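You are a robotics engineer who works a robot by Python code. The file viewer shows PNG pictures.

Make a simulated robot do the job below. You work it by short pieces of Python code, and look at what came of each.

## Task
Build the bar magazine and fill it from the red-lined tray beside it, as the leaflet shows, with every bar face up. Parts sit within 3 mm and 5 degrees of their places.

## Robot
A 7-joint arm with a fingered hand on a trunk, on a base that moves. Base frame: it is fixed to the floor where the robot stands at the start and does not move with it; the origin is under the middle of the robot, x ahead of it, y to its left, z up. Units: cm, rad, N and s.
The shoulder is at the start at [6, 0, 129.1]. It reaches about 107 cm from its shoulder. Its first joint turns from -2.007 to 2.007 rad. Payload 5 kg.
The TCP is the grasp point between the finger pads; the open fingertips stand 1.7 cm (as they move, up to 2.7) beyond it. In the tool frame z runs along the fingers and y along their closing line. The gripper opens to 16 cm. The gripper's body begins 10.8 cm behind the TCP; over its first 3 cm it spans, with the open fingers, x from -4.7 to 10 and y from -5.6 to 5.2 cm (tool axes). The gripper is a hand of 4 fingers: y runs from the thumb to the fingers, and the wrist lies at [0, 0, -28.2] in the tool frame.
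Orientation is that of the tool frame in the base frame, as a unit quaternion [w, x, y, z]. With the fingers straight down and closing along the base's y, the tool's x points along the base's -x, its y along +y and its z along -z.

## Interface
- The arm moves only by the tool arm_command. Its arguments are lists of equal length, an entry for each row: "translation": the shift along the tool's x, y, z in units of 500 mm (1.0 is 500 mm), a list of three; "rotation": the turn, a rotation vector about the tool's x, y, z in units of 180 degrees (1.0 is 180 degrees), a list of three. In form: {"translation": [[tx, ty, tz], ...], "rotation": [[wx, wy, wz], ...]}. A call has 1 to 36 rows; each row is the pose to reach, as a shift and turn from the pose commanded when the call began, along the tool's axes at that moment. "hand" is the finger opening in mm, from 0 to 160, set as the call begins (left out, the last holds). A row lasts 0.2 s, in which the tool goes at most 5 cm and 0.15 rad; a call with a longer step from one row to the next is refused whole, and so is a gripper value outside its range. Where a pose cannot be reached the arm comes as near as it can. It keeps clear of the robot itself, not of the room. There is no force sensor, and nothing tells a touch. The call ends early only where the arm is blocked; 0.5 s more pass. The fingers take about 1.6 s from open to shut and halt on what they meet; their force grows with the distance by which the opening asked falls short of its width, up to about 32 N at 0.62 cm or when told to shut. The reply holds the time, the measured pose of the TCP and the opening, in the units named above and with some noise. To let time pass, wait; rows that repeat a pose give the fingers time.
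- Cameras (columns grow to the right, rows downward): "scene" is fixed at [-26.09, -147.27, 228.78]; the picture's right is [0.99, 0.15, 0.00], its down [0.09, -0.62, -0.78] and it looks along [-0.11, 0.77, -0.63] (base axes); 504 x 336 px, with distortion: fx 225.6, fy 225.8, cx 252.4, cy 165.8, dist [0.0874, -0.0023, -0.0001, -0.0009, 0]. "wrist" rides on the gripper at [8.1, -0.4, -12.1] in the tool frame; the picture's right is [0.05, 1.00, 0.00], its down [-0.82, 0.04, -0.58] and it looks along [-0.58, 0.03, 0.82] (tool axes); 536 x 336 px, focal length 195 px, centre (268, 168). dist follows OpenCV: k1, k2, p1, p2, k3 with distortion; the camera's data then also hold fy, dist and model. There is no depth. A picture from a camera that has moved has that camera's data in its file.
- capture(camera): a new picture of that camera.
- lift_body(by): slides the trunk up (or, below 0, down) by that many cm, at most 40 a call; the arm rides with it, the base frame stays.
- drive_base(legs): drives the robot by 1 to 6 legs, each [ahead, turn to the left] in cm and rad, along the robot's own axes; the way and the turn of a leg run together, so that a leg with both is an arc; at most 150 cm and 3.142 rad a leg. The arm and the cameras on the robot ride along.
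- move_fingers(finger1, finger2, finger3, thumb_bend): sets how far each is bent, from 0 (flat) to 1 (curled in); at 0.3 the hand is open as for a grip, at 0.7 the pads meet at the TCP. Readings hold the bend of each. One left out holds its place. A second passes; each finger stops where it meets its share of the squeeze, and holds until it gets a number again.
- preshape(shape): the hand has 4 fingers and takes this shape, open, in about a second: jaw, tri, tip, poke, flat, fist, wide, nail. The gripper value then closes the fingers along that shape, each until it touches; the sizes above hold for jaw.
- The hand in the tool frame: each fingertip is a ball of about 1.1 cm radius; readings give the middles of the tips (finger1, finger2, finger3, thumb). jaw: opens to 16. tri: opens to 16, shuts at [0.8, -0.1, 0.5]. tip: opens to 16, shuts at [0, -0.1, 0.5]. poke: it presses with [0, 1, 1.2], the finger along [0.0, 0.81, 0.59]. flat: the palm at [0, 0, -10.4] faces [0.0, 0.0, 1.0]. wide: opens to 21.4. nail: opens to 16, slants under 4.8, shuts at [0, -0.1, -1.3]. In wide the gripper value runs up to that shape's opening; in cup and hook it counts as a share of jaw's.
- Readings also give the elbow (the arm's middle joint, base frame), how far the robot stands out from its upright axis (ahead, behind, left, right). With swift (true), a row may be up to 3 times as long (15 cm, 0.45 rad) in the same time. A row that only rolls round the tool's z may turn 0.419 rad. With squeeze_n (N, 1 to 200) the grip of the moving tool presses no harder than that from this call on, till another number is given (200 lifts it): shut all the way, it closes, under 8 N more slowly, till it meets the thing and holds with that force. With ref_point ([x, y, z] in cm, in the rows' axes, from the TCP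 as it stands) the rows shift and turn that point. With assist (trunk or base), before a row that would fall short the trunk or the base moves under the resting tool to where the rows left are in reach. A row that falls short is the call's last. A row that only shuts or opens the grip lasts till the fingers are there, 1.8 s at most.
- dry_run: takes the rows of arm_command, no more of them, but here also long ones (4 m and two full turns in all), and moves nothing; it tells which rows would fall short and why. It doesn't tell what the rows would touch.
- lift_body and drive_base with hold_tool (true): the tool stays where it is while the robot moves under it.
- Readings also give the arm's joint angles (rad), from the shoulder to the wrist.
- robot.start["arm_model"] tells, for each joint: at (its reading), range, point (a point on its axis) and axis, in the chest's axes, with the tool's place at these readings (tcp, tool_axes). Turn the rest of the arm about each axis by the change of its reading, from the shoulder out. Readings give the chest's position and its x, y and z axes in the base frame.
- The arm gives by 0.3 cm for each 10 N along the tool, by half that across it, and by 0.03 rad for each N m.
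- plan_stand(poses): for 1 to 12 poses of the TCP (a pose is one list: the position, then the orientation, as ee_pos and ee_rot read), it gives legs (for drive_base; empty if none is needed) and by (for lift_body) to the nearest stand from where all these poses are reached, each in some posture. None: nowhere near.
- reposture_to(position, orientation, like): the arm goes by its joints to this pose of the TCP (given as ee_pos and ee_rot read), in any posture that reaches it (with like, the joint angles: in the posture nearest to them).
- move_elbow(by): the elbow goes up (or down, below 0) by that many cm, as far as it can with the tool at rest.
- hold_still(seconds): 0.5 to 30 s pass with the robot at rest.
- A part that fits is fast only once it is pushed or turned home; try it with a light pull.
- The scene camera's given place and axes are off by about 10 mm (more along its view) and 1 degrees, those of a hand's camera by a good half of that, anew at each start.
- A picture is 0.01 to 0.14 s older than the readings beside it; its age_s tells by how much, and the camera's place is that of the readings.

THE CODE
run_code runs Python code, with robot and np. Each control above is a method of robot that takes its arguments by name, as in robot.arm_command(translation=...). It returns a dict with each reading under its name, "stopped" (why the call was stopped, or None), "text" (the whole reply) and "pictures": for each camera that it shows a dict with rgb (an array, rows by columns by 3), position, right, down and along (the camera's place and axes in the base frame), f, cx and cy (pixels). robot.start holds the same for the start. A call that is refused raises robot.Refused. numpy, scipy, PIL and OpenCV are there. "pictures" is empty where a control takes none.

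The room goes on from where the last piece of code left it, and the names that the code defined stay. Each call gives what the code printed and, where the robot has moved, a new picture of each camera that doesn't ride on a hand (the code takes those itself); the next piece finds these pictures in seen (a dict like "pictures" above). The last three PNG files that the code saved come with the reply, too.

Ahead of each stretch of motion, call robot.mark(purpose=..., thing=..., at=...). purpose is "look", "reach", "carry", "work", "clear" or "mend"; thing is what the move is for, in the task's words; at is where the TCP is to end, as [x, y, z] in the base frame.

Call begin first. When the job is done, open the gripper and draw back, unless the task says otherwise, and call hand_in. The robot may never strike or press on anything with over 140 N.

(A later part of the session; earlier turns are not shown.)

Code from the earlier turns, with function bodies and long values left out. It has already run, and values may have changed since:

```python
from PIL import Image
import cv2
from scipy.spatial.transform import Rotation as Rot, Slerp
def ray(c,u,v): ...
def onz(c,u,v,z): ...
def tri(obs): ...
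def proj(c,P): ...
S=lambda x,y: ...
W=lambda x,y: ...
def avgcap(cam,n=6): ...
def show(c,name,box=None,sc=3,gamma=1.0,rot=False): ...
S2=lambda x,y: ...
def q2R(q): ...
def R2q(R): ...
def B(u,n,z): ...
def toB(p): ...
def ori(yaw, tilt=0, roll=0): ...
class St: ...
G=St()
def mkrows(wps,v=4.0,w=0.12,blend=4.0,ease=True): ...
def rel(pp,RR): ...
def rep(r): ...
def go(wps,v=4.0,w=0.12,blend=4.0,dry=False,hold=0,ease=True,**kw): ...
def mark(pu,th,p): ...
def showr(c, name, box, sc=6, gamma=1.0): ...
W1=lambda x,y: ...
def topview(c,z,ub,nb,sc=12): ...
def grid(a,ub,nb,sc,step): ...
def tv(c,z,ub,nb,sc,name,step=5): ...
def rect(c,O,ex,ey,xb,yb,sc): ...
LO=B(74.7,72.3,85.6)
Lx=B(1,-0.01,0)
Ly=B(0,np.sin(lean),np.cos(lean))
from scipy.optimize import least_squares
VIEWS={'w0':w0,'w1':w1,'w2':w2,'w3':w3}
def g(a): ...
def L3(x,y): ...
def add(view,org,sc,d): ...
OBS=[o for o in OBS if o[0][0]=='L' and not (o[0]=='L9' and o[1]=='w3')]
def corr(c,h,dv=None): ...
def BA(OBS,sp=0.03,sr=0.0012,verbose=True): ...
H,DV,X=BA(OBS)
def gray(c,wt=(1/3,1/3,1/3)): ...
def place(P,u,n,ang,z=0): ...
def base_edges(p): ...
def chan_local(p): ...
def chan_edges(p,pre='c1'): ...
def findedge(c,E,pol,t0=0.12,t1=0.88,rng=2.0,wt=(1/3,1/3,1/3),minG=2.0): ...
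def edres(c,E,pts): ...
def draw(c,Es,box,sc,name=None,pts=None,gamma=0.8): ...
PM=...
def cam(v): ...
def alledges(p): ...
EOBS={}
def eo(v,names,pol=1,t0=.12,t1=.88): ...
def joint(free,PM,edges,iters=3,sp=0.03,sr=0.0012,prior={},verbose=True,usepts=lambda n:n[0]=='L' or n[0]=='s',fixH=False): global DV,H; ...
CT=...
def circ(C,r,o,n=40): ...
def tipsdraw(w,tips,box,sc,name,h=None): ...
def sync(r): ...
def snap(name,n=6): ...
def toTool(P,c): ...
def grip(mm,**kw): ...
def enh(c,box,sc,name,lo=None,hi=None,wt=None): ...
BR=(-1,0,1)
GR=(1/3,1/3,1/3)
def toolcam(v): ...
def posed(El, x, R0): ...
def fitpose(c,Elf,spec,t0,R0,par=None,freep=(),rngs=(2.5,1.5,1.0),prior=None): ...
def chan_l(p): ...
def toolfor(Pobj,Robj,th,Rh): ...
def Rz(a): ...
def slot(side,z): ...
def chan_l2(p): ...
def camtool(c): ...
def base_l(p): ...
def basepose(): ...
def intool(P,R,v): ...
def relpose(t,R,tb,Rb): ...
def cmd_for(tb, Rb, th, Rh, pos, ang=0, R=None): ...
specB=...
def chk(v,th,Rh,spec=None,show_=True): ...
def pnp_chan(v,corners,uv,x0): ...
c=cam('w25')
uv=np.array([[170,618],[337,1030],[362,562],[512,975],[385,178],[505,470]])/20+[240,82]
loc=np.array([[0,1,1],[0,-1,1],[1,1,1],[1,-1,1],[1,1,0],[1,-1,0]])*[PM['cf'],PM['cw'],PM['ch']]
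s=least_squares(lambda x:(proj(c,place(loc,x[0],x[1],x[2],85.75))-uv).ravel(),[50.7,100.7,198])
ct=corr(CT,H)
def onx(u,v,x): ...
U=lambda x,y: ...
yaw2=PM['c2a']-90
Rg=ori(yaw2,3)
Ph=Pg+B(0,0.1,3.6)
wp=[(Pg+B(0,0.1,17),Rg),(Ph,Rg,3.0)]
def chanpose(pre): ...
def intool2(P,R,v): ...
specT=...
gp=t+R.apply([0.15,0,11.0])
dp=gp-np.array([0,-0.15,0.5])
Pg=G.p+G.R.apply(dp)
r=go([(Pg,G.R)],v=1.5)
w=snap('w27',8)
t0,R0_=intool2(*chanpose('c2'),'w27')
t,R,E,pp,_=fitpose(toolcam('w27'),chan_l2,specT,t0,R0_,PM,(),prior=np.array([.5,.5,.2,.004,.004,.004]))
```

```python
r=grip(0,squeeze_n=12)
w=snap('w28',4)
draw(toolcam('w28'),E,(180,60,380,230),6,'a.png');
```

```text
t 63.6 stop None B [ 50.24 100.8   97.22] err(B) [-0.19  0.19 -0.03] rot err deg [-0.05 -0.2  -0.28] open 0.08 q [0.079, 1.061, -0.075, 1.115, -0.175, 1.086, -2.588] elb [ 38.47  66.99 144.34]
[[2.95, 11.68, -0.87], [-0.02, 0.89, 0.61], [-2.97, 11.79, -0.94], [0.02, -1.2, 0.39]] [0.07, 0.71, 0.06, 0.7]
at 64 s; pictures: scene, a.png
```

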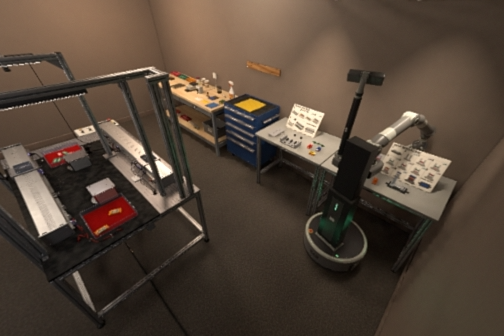

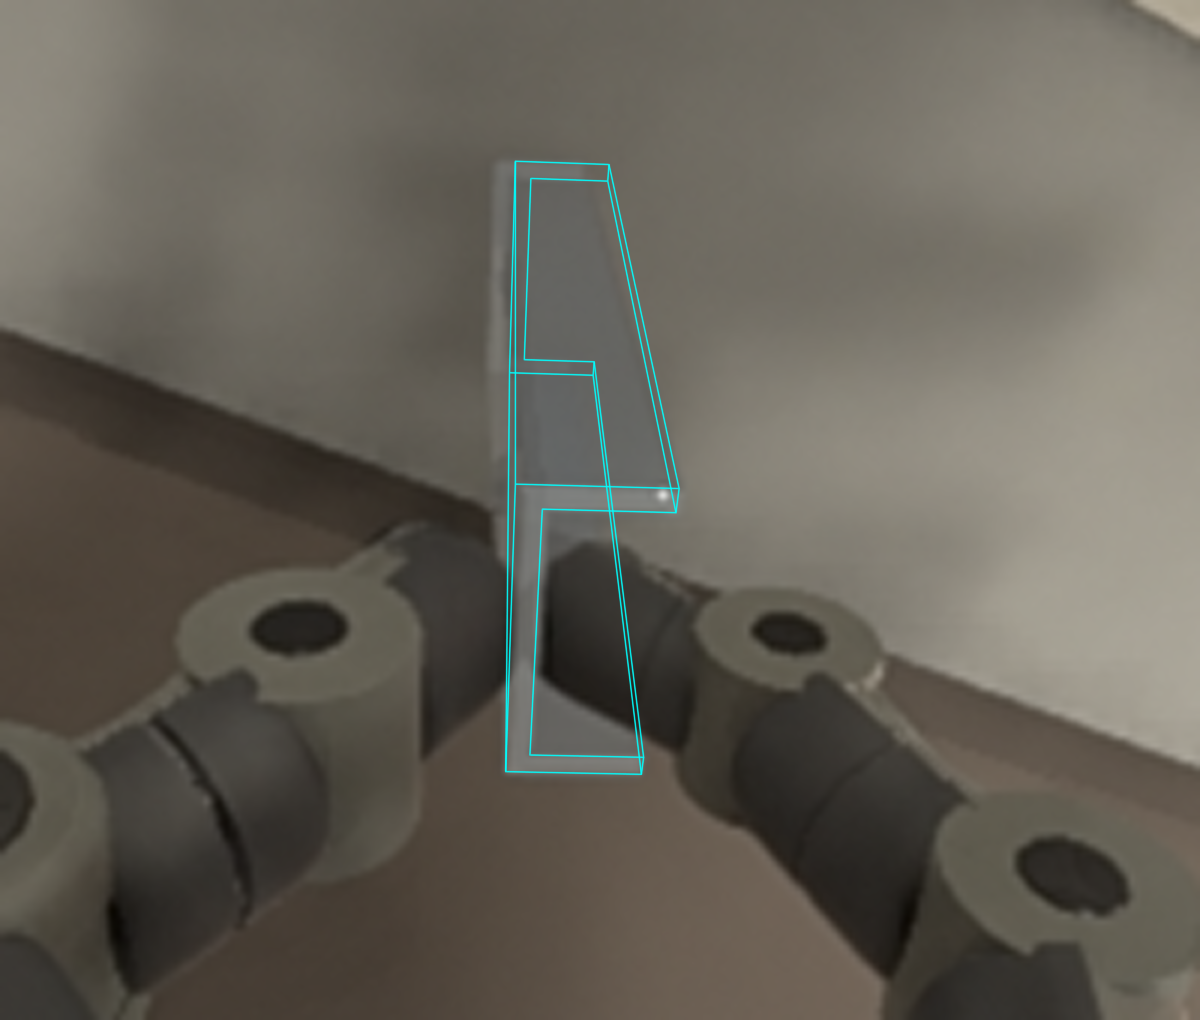

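```python
th,Rh,E,pp,_=fitpose(toolcam('w28'),chan_l2,specT,t+[0,-0.45,0],Rot.from_rotvec([0.04,0,0])*R,PM,(),prior=np.array([.5,.5,.1,.05,.01,.05]))
Pt,Rt=toolfor(*slot(1,PM['zp']+2.6),th,Rh); print(toB(Pt))
p0=toB(G.p)
wp=[(B(p0[0],p0[1]+0.1,110),G.R,3.0),(B(p0[0],p0[1]-1.5,128),G.R),(B(55,80,128),ori(98,3)),(Pt+B(0,0.5,12),Rt),(Pt,Rt,3.0)]
go(wp,dry=True,blend=5)
pp_,RR_=mkrows(wp,blend=5); print(toB(pp_+RR_.apply(th)))
```

```text
t [ 0.68 -0.92 11.49] drot [ 0.56 -0.04  0.93] sd [0.02 0.03 0.03] [0.16 0.09 0.25] {}
{'tWo': (13, -0.07), 'tWi': (12, -0.14), 'toF': (6, -0.16), 'tiF': (5, -0.08), 'toB': (8, 0.11), 'tiB': (6, 0.18), 'teF': (1, -0.01), 'teB': (1, 0.12), 'boB': (4, -0.02), 'vtB': (17, 0.04)}
[ 58.    60.93 102.25]
24 rows: every row is in reach
fingertips at the last pose, as now bent (base frame): [[71.3, 20.9, 103.5], [81.8, 17.2, 101.6], [74.8, 25.8, 103.9], [83.5, 15.9, 101.7]]
[[ 51.32 100.85  87.23]
 [ 51.32 100.87  90.2 ]
 [ 51.32 100.9   93.18]
 [ 51.32 100.89  96.15]
 [ 51.32 100.78  99.34]
 [ 51.32 100.51 103.3 ]
 [ 51.32 100.16 107.25]
 [ 51.32  99.81 111.2 ]
 [ 51.53  98.57 114.89]
 [ 52.33  95.1  116.47]
 [ 53.26  91.21 116.49]
 [ 54.19  87.31 116.49]
 [ 55.11  83.42 116.42]
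 [ 55.9   79.62 115.52]
 [ 56.4   76.16 113.63]
 [ 56.8   72.97 111.28]
 [ 57.19  69.78 108.94]
 [ 57.58  66.6  106.59]
 [ 57.95  63.57 104.06]
 [ 58.15  61.76 101.04]
 [ 58.23  61.15  98.14]
 [ 58.23  61.02  95.17]
 [ 58.23  60.89  92.2 ]
 [ 58.23  60.83  90.71]]
at 64 s; pictures: scene
```

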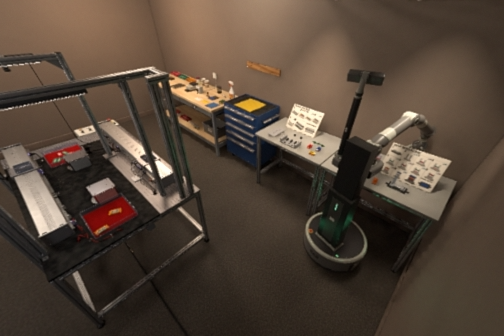

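```python
mark('carry','second channel',Pt)
r=go(wp,blend=5); print(r['fingertips'],r['bend'])
w=snap('w29',12); print(toB(camtool(w)[0]))
tb0,Rb0=intool2(*basepose(),'w29')
E=posed(chan_l2(PM),np.concatenate([th,[0,0,0]]),Rh); E2=posed(base_l(PM),np.concatenate([tb0,[0,0,0]]),Rb0)
draw(toolcam('w29'),list(E.values())+list(E2.values()),(225,55,405,205),8,'a.png'); show(w,'b.png',None,3,0.8)
```

```text
t 68.9 stop None B [ 57.93  61.   102.2 ] err(B) [-0.07  0.07 -0.05] rot err deg [ 0.02 -0.    0.24] open 0.06 q [0.52, 0.41, -0.152, 2.238, 0.122, 0.611, -2.822] elb [ 41.29  46.45 162.99]
[[3.01, 10.7, -0.05], [-0.02, 0.89, 0.61], [-3.05, 9.54, 0.38], [-0.03, -1.19, 0.29]] [0.16, 0.71, 0.26, 0.7]
[ 57.88  60.97 102.22]
at 69 s; pictures: scene, a.png, b.png
```

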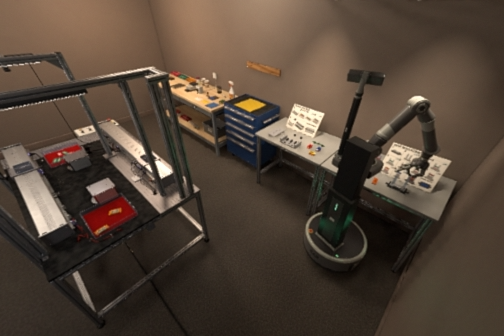

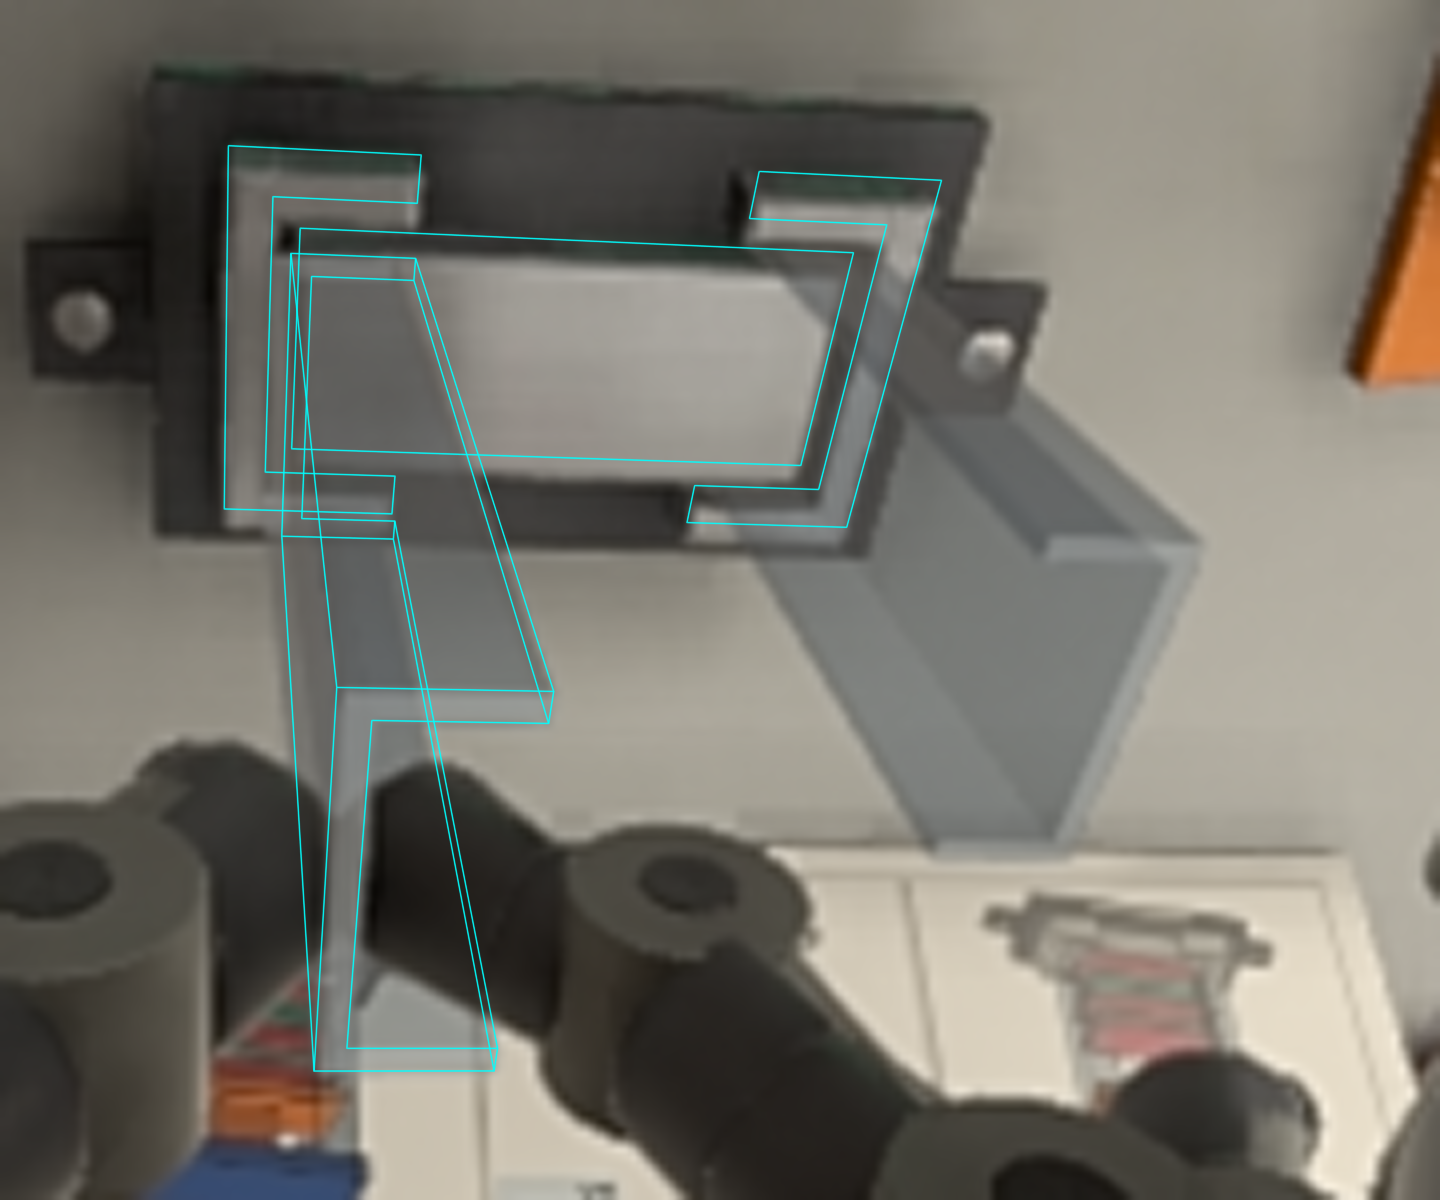

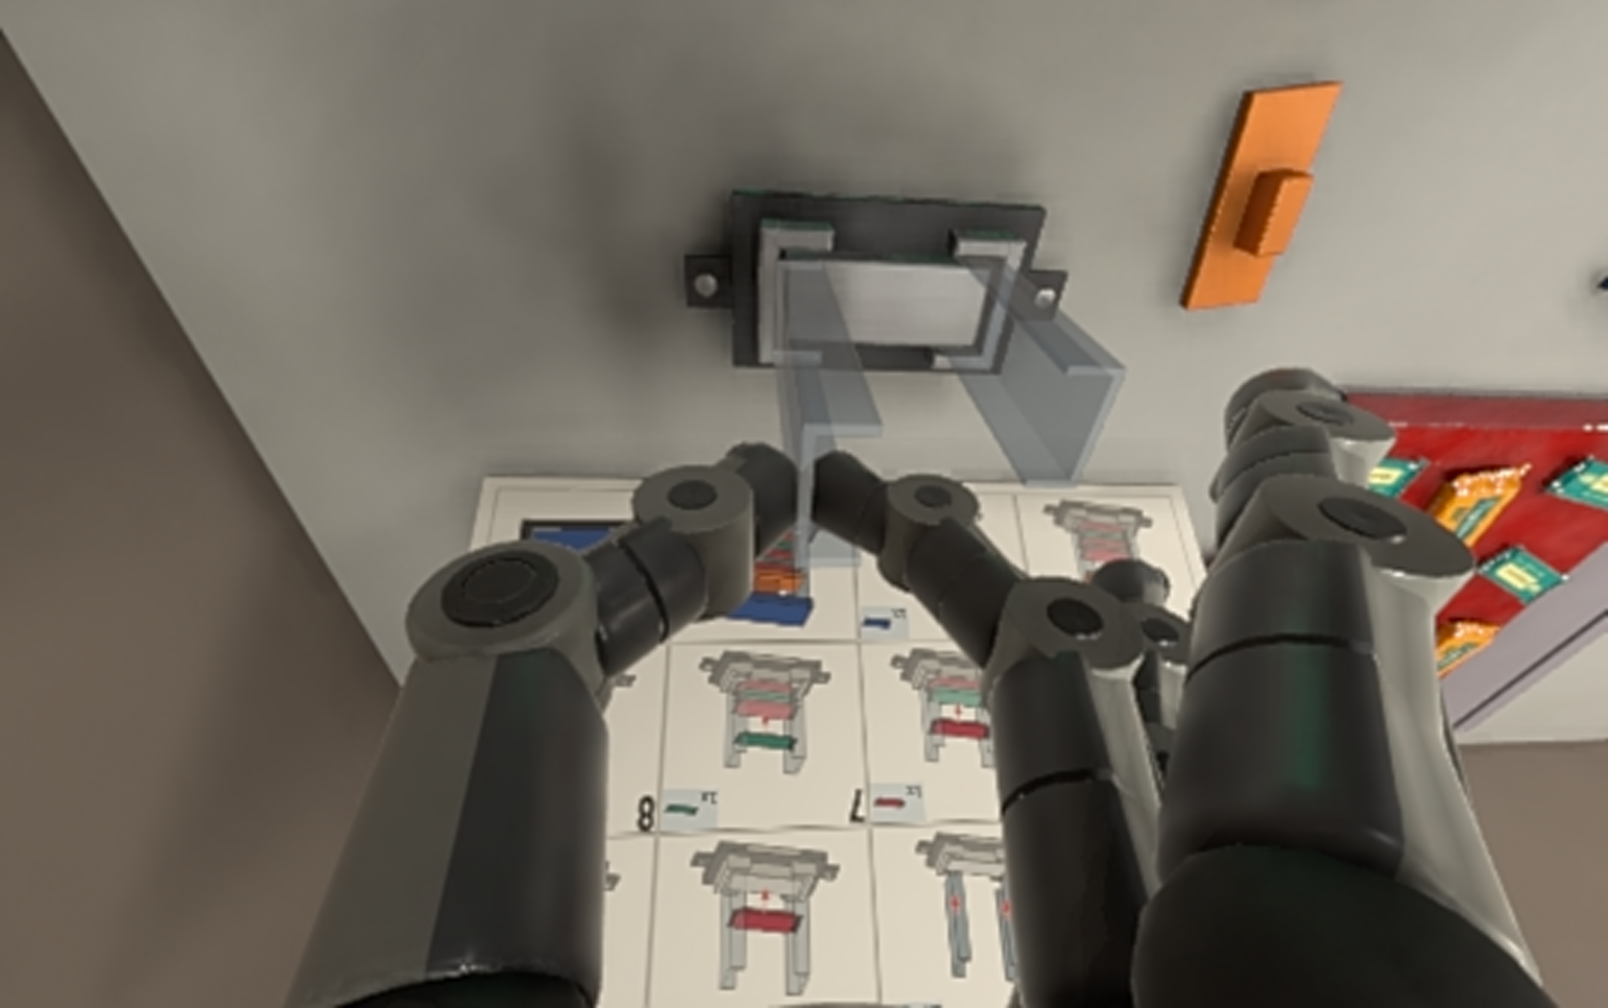

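```python
def leafpts(v,ref='w1',h=26,thr=0.93):
    sc=16; A=g(rect(cam(ref),LO,Lx,Ly,(-45,2),(-2,33),sc)); I=g(rect(cam(v),LO,Lx,Ly,(-45,2),(-2,33),sc)); out=[]
    cs=[(x,y) for x in (142,305,466,628) for y in (150,200,300,345,425,480)]+[(x,y) for x in (215,378,540) for y in (100,243,385)]+[(170,60),(280,60),(370,60),(600,385)]
    for x,y in cs:
        T=A[y-h:y+h,x-h:x+h]
        if T.std()<12 or T.mean()<100: continue
        m=16; Im=np.pad(I,((m,m),(m,m),(0,0)),mode='edge')[y-h:y+h+2*m,x-h:x+h+2*m]
        if Im[m:-m,m:-m].min()<8: continue
        res=cv2.matchTemplate(Im,T,cv2.TM_CCOEFF_NORMED); j,i2=np.unravel_index(res.argmax(),res.shape)
        if min(j,i2)==0 or max(j,i2)==2*m or res.max()<thr: continue
        dx=i2-m+0.5*(res[j,i2-1]-res[j,i2+1])/(res[j,i2-1]-2*res[j,i2]+res[j,i2+1]); dy=j-m+0.5*(res[j-1,i2]-res[j+1,i2])/(res[j-1,i2]-2*res[j,i2]+res[j+1,i2])
        out.append(('L%d_%d'%(x,y),v,*proj(cam(v),L3(x+dx,y+dy))[0],*proj(cam(ref),L3(x,y))[0]))
    return out
OBS=[o for o in OBS if o[0][0]!='L']; seenp=set()
for v in ('w0','w2','w3','w13','w17','w23','w24','w25','w29'):
    o_=leafpts(v); print(v,len(o_))
    for a in o_:
        OBS.append(a[:4])
        if a[0] not in seenp: seenp.add(a[0]); OBS.append((a[0],'w1',a[4],a[5]))
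# start the new view from a direct fit of the base
specB2=[('pF',1,GR,.05,.7),('pB',1,GR,.15,.7),('roR',1,GR),('riR',1,GR,.1,.3),('roRF',1,GR),('riRF',1,GR),('reRF',1,GR),('roLF',1,GR,.1,.7),('reLF',1,GR),('pL',1,GR,.4,.9),('reLB',1,GR),('riLB',1,GR,.05,.3)]
tb,Rb,E2,pp2,_=fitpose(toolcam('w29'),base_l,specB2,tb0+[-0.42,0,0],Rb0,PM,(),prior=np.array([.5,.5,.3,.004,.004,.004]),rngs=(2,1.2,.8)); print(tb0)
draw(toolcam('w29'),E2,(225,55,385,145),10,'a.png',pp2);
```

```text
w0 10
w2 6
w3 6
w13 3
w17 1
w23 3
w24 2
w25 1
w29 11
t [ 0.46  3.62 14.4 ] drot [-0.08  0.05  0.59] sd [0.02 0.01 0.06] [0.24 0.23 0.15] {}
{'pF': (17, -0.14), 'pB': (13, 0.19), 'roR': (13, -0.1), 'roRF': (7, 0.03), 'riRF': (5, 0.04), 'reRF': (1, -0.21), 'roLF': (5, 0.26), 'pL': (5, -0.04), 'riLB': (1, 0.31)}
[ 0.84  3.65 14.34]
at 69 s; pictures: a.png
```

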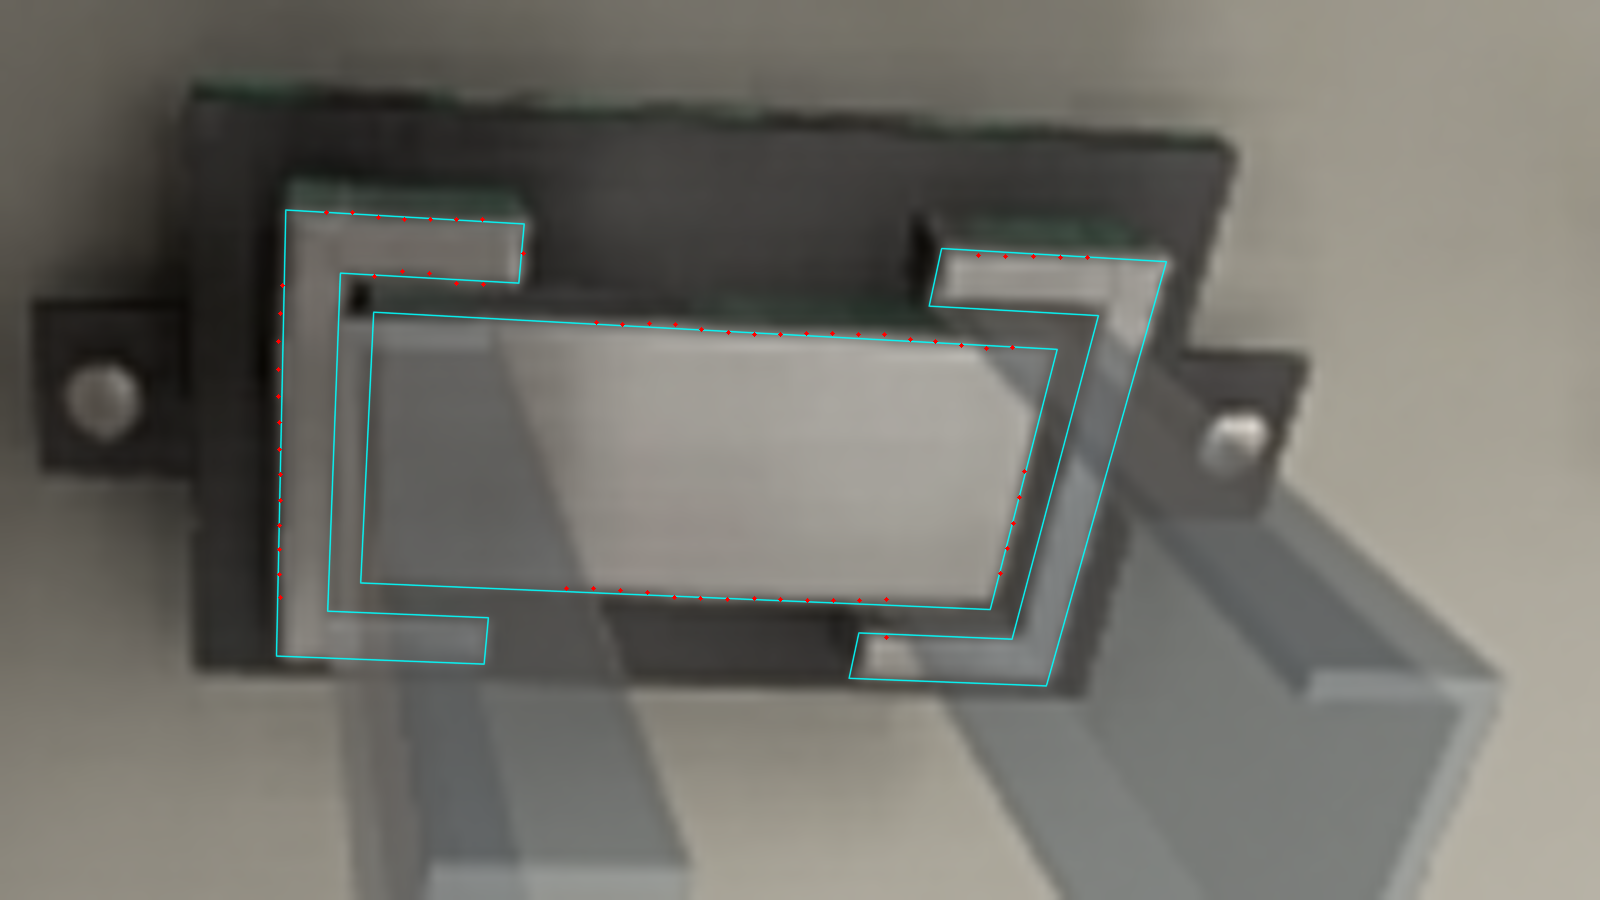

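```python
DV['w29']=np.concatenate([B(0,-0.38,0),[0,0,0]])
for s_ in specB2: EOBS[('w29',s_[0])]=(1,)+(tuple(s_[3:5]) if len(s_)>3 else (.12,.88))
for v in('w13','w17'):
    for s_ in specB: EOBS[(v,s_[0])]=(1,)+(tuple(s_[3:5]) if len(s_)>3 else (.12,.88))
for k in [('w4','c1voB'),('w4','c1voF')]: EOBS.pop(k,None)
Hold=H.copy(); PMold=dict(PM)
free=['a','b','zp','g','t','ue','bu','bn','ba','cw','cf','ct','ch','zt','c1u','c1n','c1a']; PM['dzr']=0
pts=joint(free,PM,alledges,sp=0.12,sr=0.0025,prior={'zt':(85.6,0.4),'cf':(1.8,.02)},iters=2)
for v in('w4','w13','w17','w23','w24','w25','w29'):
    p_,R_=camtool(VIEWS[v]); print(v,'ee-cam',toB(VIEWS[v]['tp']-p_),np.degrees(toB((VIEWS[v]['tR']*R_.inv()).as_rotvec())))
```

```text
h [-0.01 -0.38 -0.19] [-0.15  0.24  0.15] sd [0.09 0.18 0.18] [0.11 0.13 0.14] rms 0.6431369776065443
a 4.530(0.02), b 1.816(0.01), zp 87.644(0.25), g 0.456(0.01), t 0.710(0.01), ue 2.715(0.02), bu 53.286(0.10), bn 61.130(0.10), ba -0.979(0.18), cw 2.163(0.01), cf 1.763(0.02), ct 0.276(0.01), ch 12.197(0.10), zt 85.311(0.26), c1u 46.120(0.09), c1n 51.074(0.09), c1a -12.940(0.30)
w0 [ 0.06  0.03 -0.01] [-0.05  0.11  0.06]
w1 [-0.01  0.04  0.03] [ 0.05 -0.11  0.03]
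w13 [-0.05 -0.06 -0.04] [ 0.05  0.03 -0.08]
w17 [ 0.01  0.05 -0.02] [ 0.04  0.01 -0.24]
w2 [-0.02  0.01  0.  ] [-0.07  0.11  0.01]
w23 [-0.01  0.02  0.04] [ 0.05 -0.06  0.04]
w24 [-0.01 -0.03 -0.04] [-0.04  0.05 -0.03]
w25 [-0.06 -0.03  0.02] [-0.02  0.04  0.01]
w29 [ 0.09 -0.07  0.03] [ 0.09 -0.07  0.2 ]
w3 [-0.08 -0.03  0.06] [-0.03 -0.02 -0.  ]
w4 [ 0.09  0.03 -0.05] [ 0.03 -0.12 -0.13]
{'w2:roRF': 0.34, 'w4:c1toB': 0.28, 'w29:riR': 0.86, 'w29:reRF': -0.33, 'w29:roLF': 0.55, 'w29:reLF': 0.71, 'w29:reLB': 0.76, 'w29:riLB': 0.34, 'w13:riRB': 0.36, 'w13:roR': -0.27}
w4 ee-cam [ 0.12  0.03 -0.15] [-0.13 -0.18 -0.14]
w13 ee-cam [-0.04 -0.19 -0.15] [-0.12  0.02 -0.08]
w17 ee-cam [ 0.04 -0.02 -0.22] [-0.24  0.07  0.16]
w23 ee-cam [-0.19 -0.05 -0.03] [-0.09 -0.2   0.07]
w24 ee-cam [-0.05 -0.08 -0.  ] [-0.09 -0.08 -0.11]
w25 ee-cam [ 0.01  0.03 -0.01] [-0.09 -0.13  0.07]
w29 ee-cam [ 0.05  0.03 -0.02] [-0.03 -0.12  0.06]
at 69 s; pictures: none, as the robot has not moved
```

```python
PM.update(cf=1.8,ct=0.3,cw=2.17)
XO=PM['a']+PM['g']/2+PM['ct']/2
specT2=[('tWo',1,GR,.65,.95),('tWi',1,GR,.2,.6),('toF',1,GR),('tiF',1,GR),('toB',1,GR),('tiB',1,GR),('teB',1,GR),('boB',1,BR),('biB',1,GR),('vtB',-1,GR,.1,.35),('vtB',-1,GR,.65,.95),('voF',-1,GR,.15,.6),('vtF',-1,GR,.15,.6)]
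def meas2(v,th,Rh,specC_=specT2,specB_=specB2,box=(225,55,385,200),sc=9):
    tb0,Rb0=intool2(*basepose(),v)
    t,R,E,pp,_=fitpose(toolcam(v),chan_l2,specC_,th,Rh,PM,(),rngs=(3,2,1.2,.8),prior=np.array([.5,.5,.3,.05,.05,.05]))
    tb,Rb,E2,pp2,_=fitpose(toolcam(v),base_l,specB_,tb0,Rb0,PM,(),prior=np.array([.3,.3,.15,.004,.004,.006]),rngs=(2,1.2,.8))
    print(tb0,'channel in base frame',Rb.inv().apply(t-tb),np.degrees((Rb.inv()*R*Rot.from_euler('z',-180,degrees=True)).as_rotvec()))
    draw(toolcam(v),list(E.values())+list(E2.values()),box,sc,'a.png',np.vstack([pp,pp2]))
    return t,R,tb,Rb
o=meas2('w29',th+[0.35,0,0.25],Rh)
# channel 1 top in the tool frame once channel 2 is seated
t,R,tb,Rb=o
Rflip=Rot.from_euler('z',180,degrees=True)
for zz in(0.3,-0.3,-1.5):
    c1top=np.array([[-XO,-2.17,10.7],[-XO,2.17,10.7],[-XO+1.8,-2.17,10.7],[-XO+1.8,2.17,10.7]])
    print(zz,(t+(R*Rflip).apply(c1top-[XO,0,zz])).round(2).tolist())
```

```text
t [ 1.29 -1.23 11.64] drot [ 1.9   1.8  -2.12] sd [0.02 0.02 0.04] [0.08 0.11 0.21] {}
{'tWo': (3, 0.2), 'tWi': (6, -0.04), 'toF': (5, 0.11), 'tiF': (2, 0.74), 'toB': (8, 0.25), 'tiB': (6, 0.3), 'boB': (4, -0.09), 'vtB': (5, 0.23), 'voF': (11, 0.06), 'vtF': (12, 0.02)}
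t [ 0.6   3.79 14.88] drot [-0.02  0.12  0.58] sd [0.02 0.01 0.06] [0.22 0.26 0.15] {}
{'pF': (17, -0.17), 'pB': (13, 0.21), 'roR': (13, -0.11), 'roRF': (7, 0.09), 'riRF': (5, 0.02), 'reRF': (1, -0.15), 'roLF': (5, 0.26), 'reLF': (1, 0.56), 'pL': (5, 0.04), 'riLB': (1, 0.19)}
[ 0.65  3.69 14.82] channel in base frame [ 5.22 -0.78  2.89] [-1.45 -1.96  2.94]
0.3 [[3.02, 9.45, 2.04], [-1.3, 9.59, 2.4], [2.95, 7.66, 1.88], [-1.37, 7.8, 2.23]]
-0.3 [[2.97, 9.51, 1.45], [-1.35, 9.65, 1.8], [2.9, 7.72, 1.28], [-1.42, 7.86, 1.64]]
-1.5 [[2.88, 9.62, 0.26], [-1.44, 9.76, 0.61], [2.81, 7.83, 0.09], [-1.52, 7.97, 0.45]]
at 69 s; pictures: a.png
```

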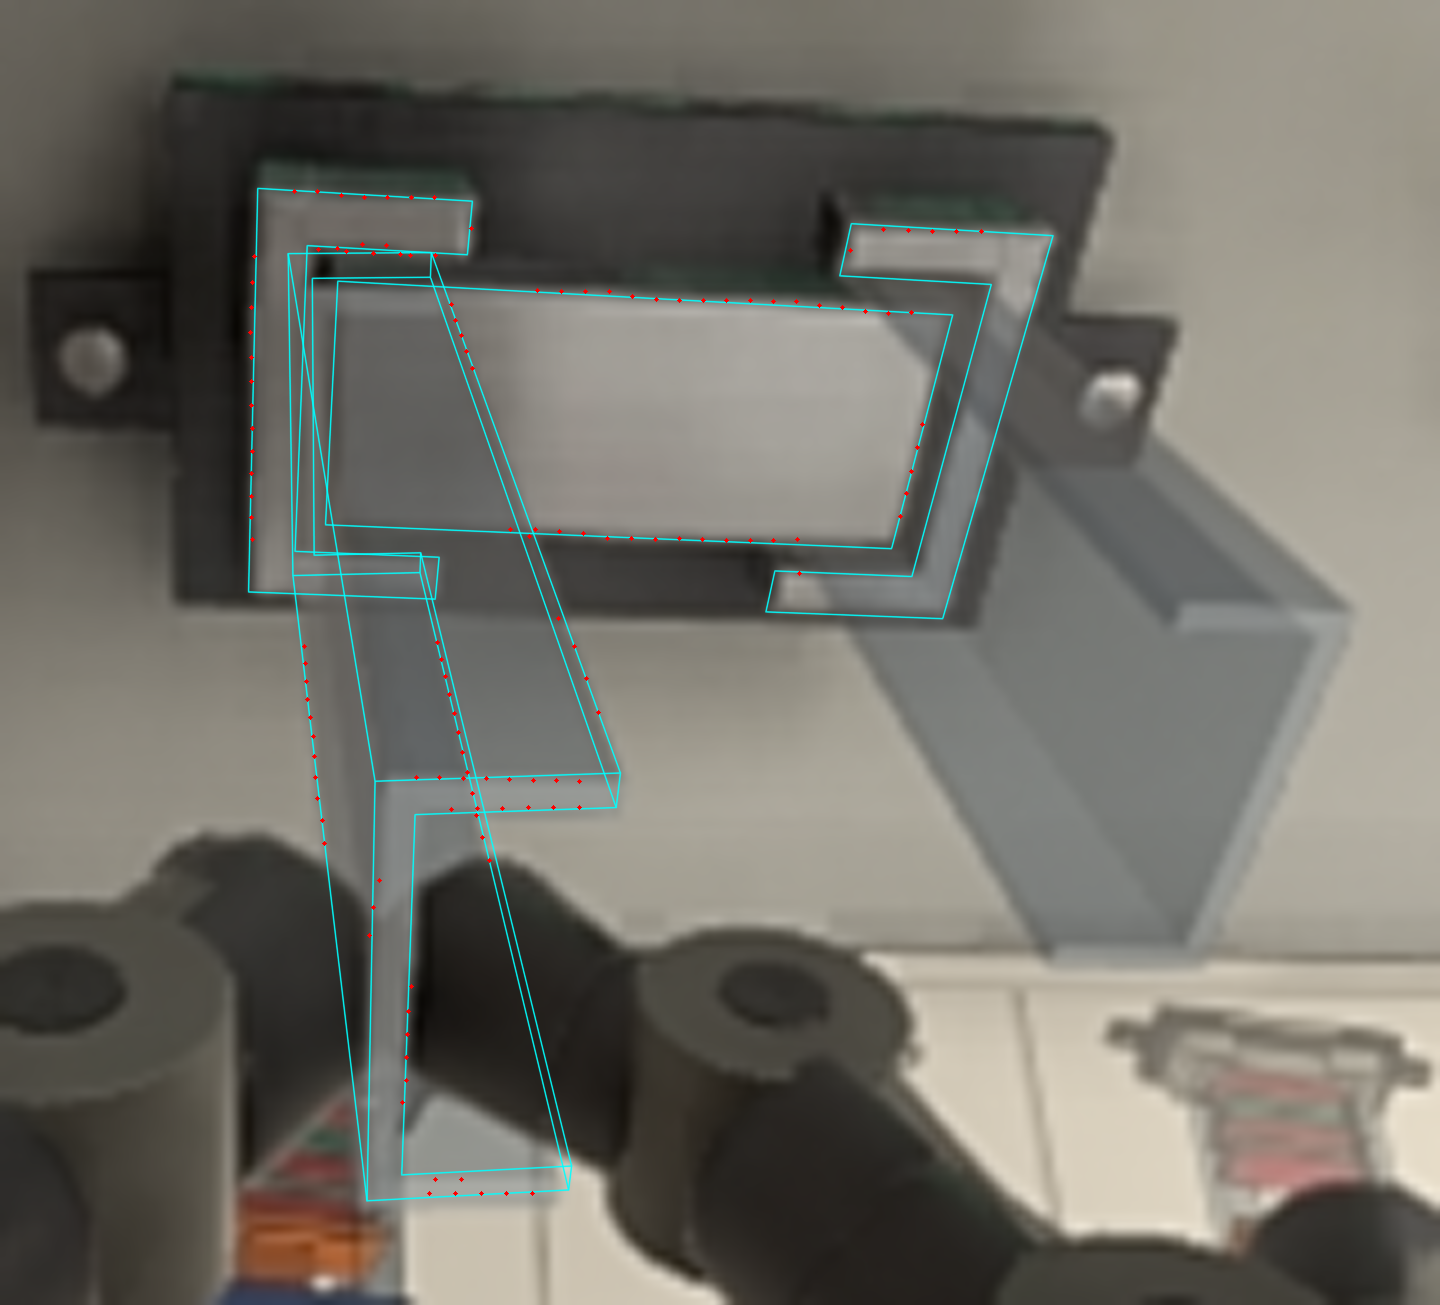

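```python
def reinit(th,Rh,H0):
    c0=corr(CT,H0); c1=corr(CT,H); M=lambda c:np.stack([c['right'],c['down'],c['along']],1)
    A=Rot.from_matrix(M(c1)@M(c0).T); return c1['position']+A.apply(th-c0['position']),A*Rh
t1,R1_=reinit(th,Rh,Hold); print(t1)
specT2=[('tWo',1,GR,.65,.95),('tWi',1,GR,.2,.6),('toF',1,BR,.3,.9),('tiF',1,GR),('toB',1,GR),('tiB',1,GR),('teB',1,GR),('biB',1,GR,.3,.9),('vtB',-1,GR,.1,.35),('vtB',-1,GR,.65,.95),('voF',-1,GR,.15,.6),('vtF',-1,GR,.15,.6)]
t,R,E,pp,_=fitpose(toolcam('w29'),chan_l2,specT2,t1+[0,-.13,0],Rot.from_rotvec([0.012,0,0])*R1_,PM,(),rngs=(1.3,1,.8),prior=np.array([.5,.5,.3,.05,.05,.05]))
print(Rb.inv().apply(t-tb),np.degrees((Rb.inv()*R*Rflip).as_rotvec()))
a=draw(toolcam('w29'),E,(245,70,310,200),10,None,pp); b=enh(VIEWS['w29'],(245,70,310,200),10,None,60,150); c_=enh(VIEWS['w29'],(245,70,310,200),10,None,wt=BR)
Image.fromarray(np.hstack([a,b,c_])).save('a.png')
for zz in(0.3,-0.3,-1.5): print(zz,(t+(R*Rflip).apply(c1top-[XO,0,zz])).round(2).tolist())
```

```text
[ 0.88 -0.81 11.8 ]
t [ 0.84 -1.07 11.69] drot [ 0.77  0.01 -1.13] sd [0.02 0.01 0.03] [0.08 0.09 0.23] {}
{'tWo': (5, 0.13), 'tWi': (6, -0.05), 'toF': (5, -0.18), 'tiF': (5, -0.11), 'toB': (8, 0.27), 'tiB': (6, 0.41), 'biB': (3, -0.01), 'vtB': (3, 0.22), 'voF': (10, -0.25), 'vtF': (11, -0.23)}
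[ 5.05 -0.33  2.87] [ 0.54 -1.25  1.91]
0.3 [[2.75, 9.53, 2.03], [-1.59, 9.6, 2.23], [2.71, 7.74, 1.89], [-1.62, 7.81, 2.09]]
-0.3 [[2.72, 9.58, 1.44], [-1.61, 9.65, 1.64], [2.69, 7.79, 1.29], [-1.65, 7.86, 1.49]]
-1.5 [[2.67, 9.68, 0.24], [-1.67, 9.75, 0.44], [2.63, 7.89, 0.1], [-1.7, 7.96, 0.29]]
at 69 s; pictures: a.png
```

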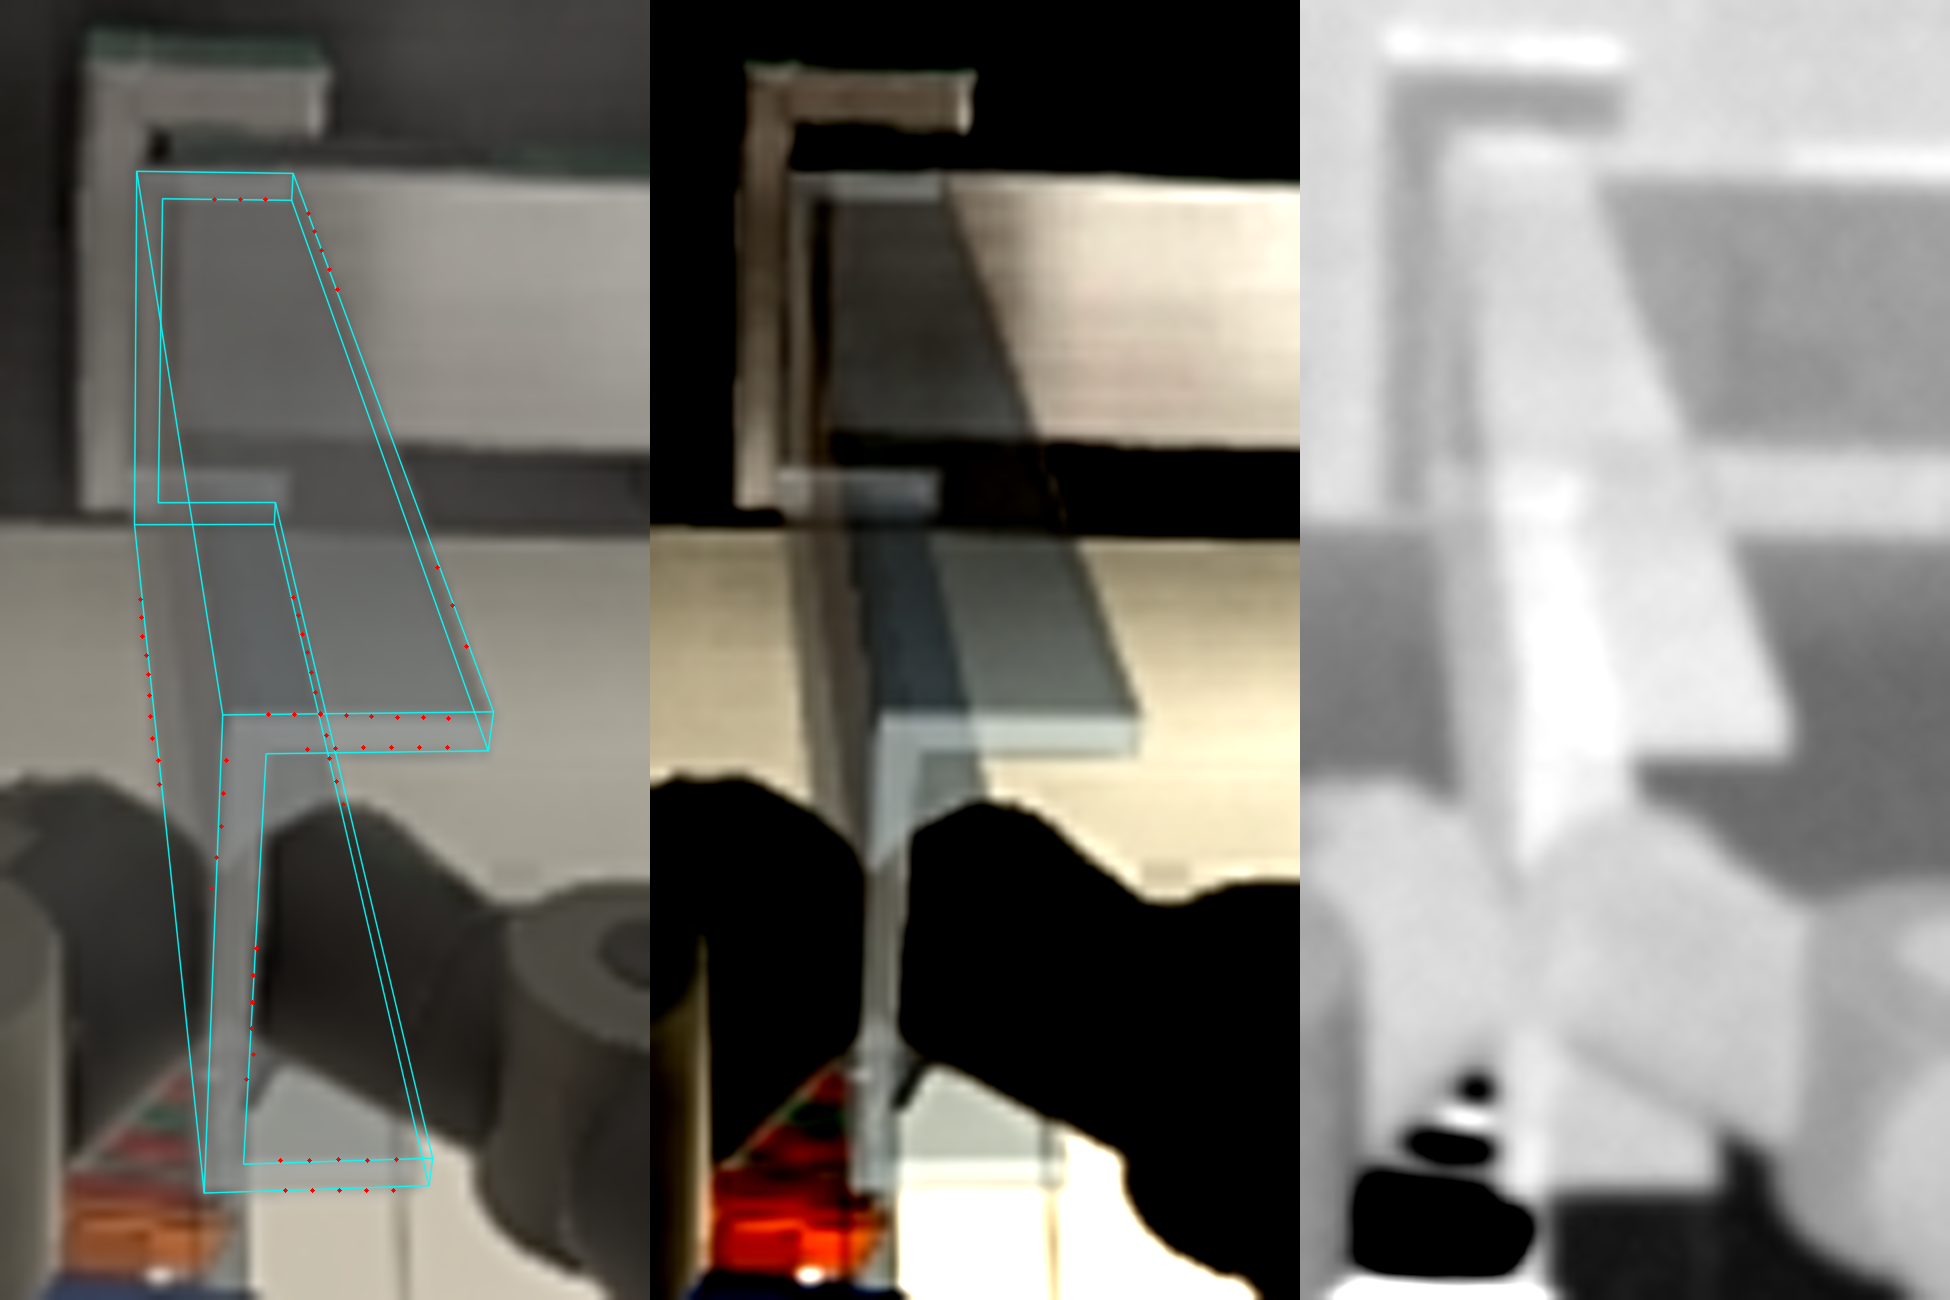

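```python
Pt,Rt=cmd_for(tb,Rb,t,R,[XO,0,0.3],180); print(toB(Pt-G.p))
mark('carry','second channel',Pt)
r=go([(Pt,Rt)],v=0.9,w=0.03); print(r['fingertips'],r['bend'])
r=robot.move_fingers(finger1=0,finger3=0); rep(r); print(r['fingertips'],r['bend'])
w=snap('w30',12)
def meas2(v,th,Rh,specC_,specB_,box=(240,60,390,200),sc=9,rngs=(1.5,1.2,.8)):
    tb0,Rb0=intool2(*basepose(),v)
    t,R,E,pp,_=fitpose(toolcam(v),chan_l2,specC_,th,Rh,PM,(),rngs=rngs,prior=np.array([.5,.5,.3,.05,.05,.05]))
    tb,Rb,E2,pp2,_=fitpose(toolcam(v),base_l,specB_,tb0,Rb0,PM,(),prior=np.array([.3,.3,.15,.004,.004,.006]),rngs=(2,1.2,.8))
    print(tb0,'channel in base frame',Rb.inv().apply(t-tb),np.degrees((Rb.inv()*R*Rflip).as_rotvec()))
    draw(toolcam(v),list(E.values())+list(E2.values()),box,sc,'a.png',np.vstack([pp,pp2]))
    return t,R,tb,Rb
specB3=[('pF',1,GR,.05,.7),('pB',1,GR,.25,.7),('roR',1,GR),('roRF',1,GR),('reRF',1,GR),('roLF',1,GR,.1,.7),('pL',1,GR,.5,.9)]
o=meas2('w30',t,R,specT2,specB3); enh(w,(240,65,300,140),14,'b.png',40,150)
```

```text
[ 0.14  0.44 -2.57]
t 70.1 stop None B [58.14 61.42 99.6 ] err(B) [ 0.01  0.05 -0.08] rot err deg [-0.04 -0.16  0.05] open 0.06 q [0.621, 0.485, -0.042, 2.211, 0.084, 0.562, -2.731] elb [ 44.22  47.14 161.73]
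[[3.01, 10.7, -0.05], [-0.02, 0.89, 0.61], [-3.02, 9.57, 0.47], [-0.03, -1.19, 0.29]] [0.16, 0.71, 0.26, 0.7]
t 71.1 stop None B [58.15 61.39 99.61] err(B) [ 0.01  0.02 -0.07] rot err deg [0.08 0.03 0.15] open 12.03 q [0.621, 0.485, -0.042, 2.211, 0.084, 0.562, -2.733] elb [ 44.25  47.17 161.44]
[[2.97, 12.05, -1.02], [-0.02, 0.89, 0.61], [-2.95, 11.16, -0.65], [-0.03, -1.19, 0.29]] [0.05, 0.71, 0.13, 0.7]
t [ 0.89 -0.99 11.68] drot [-0.45  0.2  -0.19] sd [0.02 0.02 0.04] [0.09 0.1  0.24] {}
{'tWo': (5, 0.15), 'tWi': (5, 0.07), 'toF': (5, -0.25), 'tiF': (5, -0.16), 'toB': (8, 0.28), 'tiB': (6, 0.44), 'biB': (3, -0.01), 'vtB': (3, 0.25), 'voF': (10, -0.24), 'vtF': (11, -0.27)}
t [ 0.94  3.86 12.32] drot [-0.22  0.19  0.77] sd [0.02 0.01 0.06] [0.33 0.33 0.14] {}
{'pF': (19, 0.21), 'pB': (12, 0.34), 'roR': (14, -0.08), 'roRF': (7, -0.07), 'reRF': (1, 0.03), 'roLF': (5, 0.15), 'pL': (4, -0.17)}
[ 0.99  3.86 12.25] channel in base frame [ 4.89 -0.06  0.26] [-0.09  0.18  0.26]
at 71 s; pictures: scene, a.png, b.png
```

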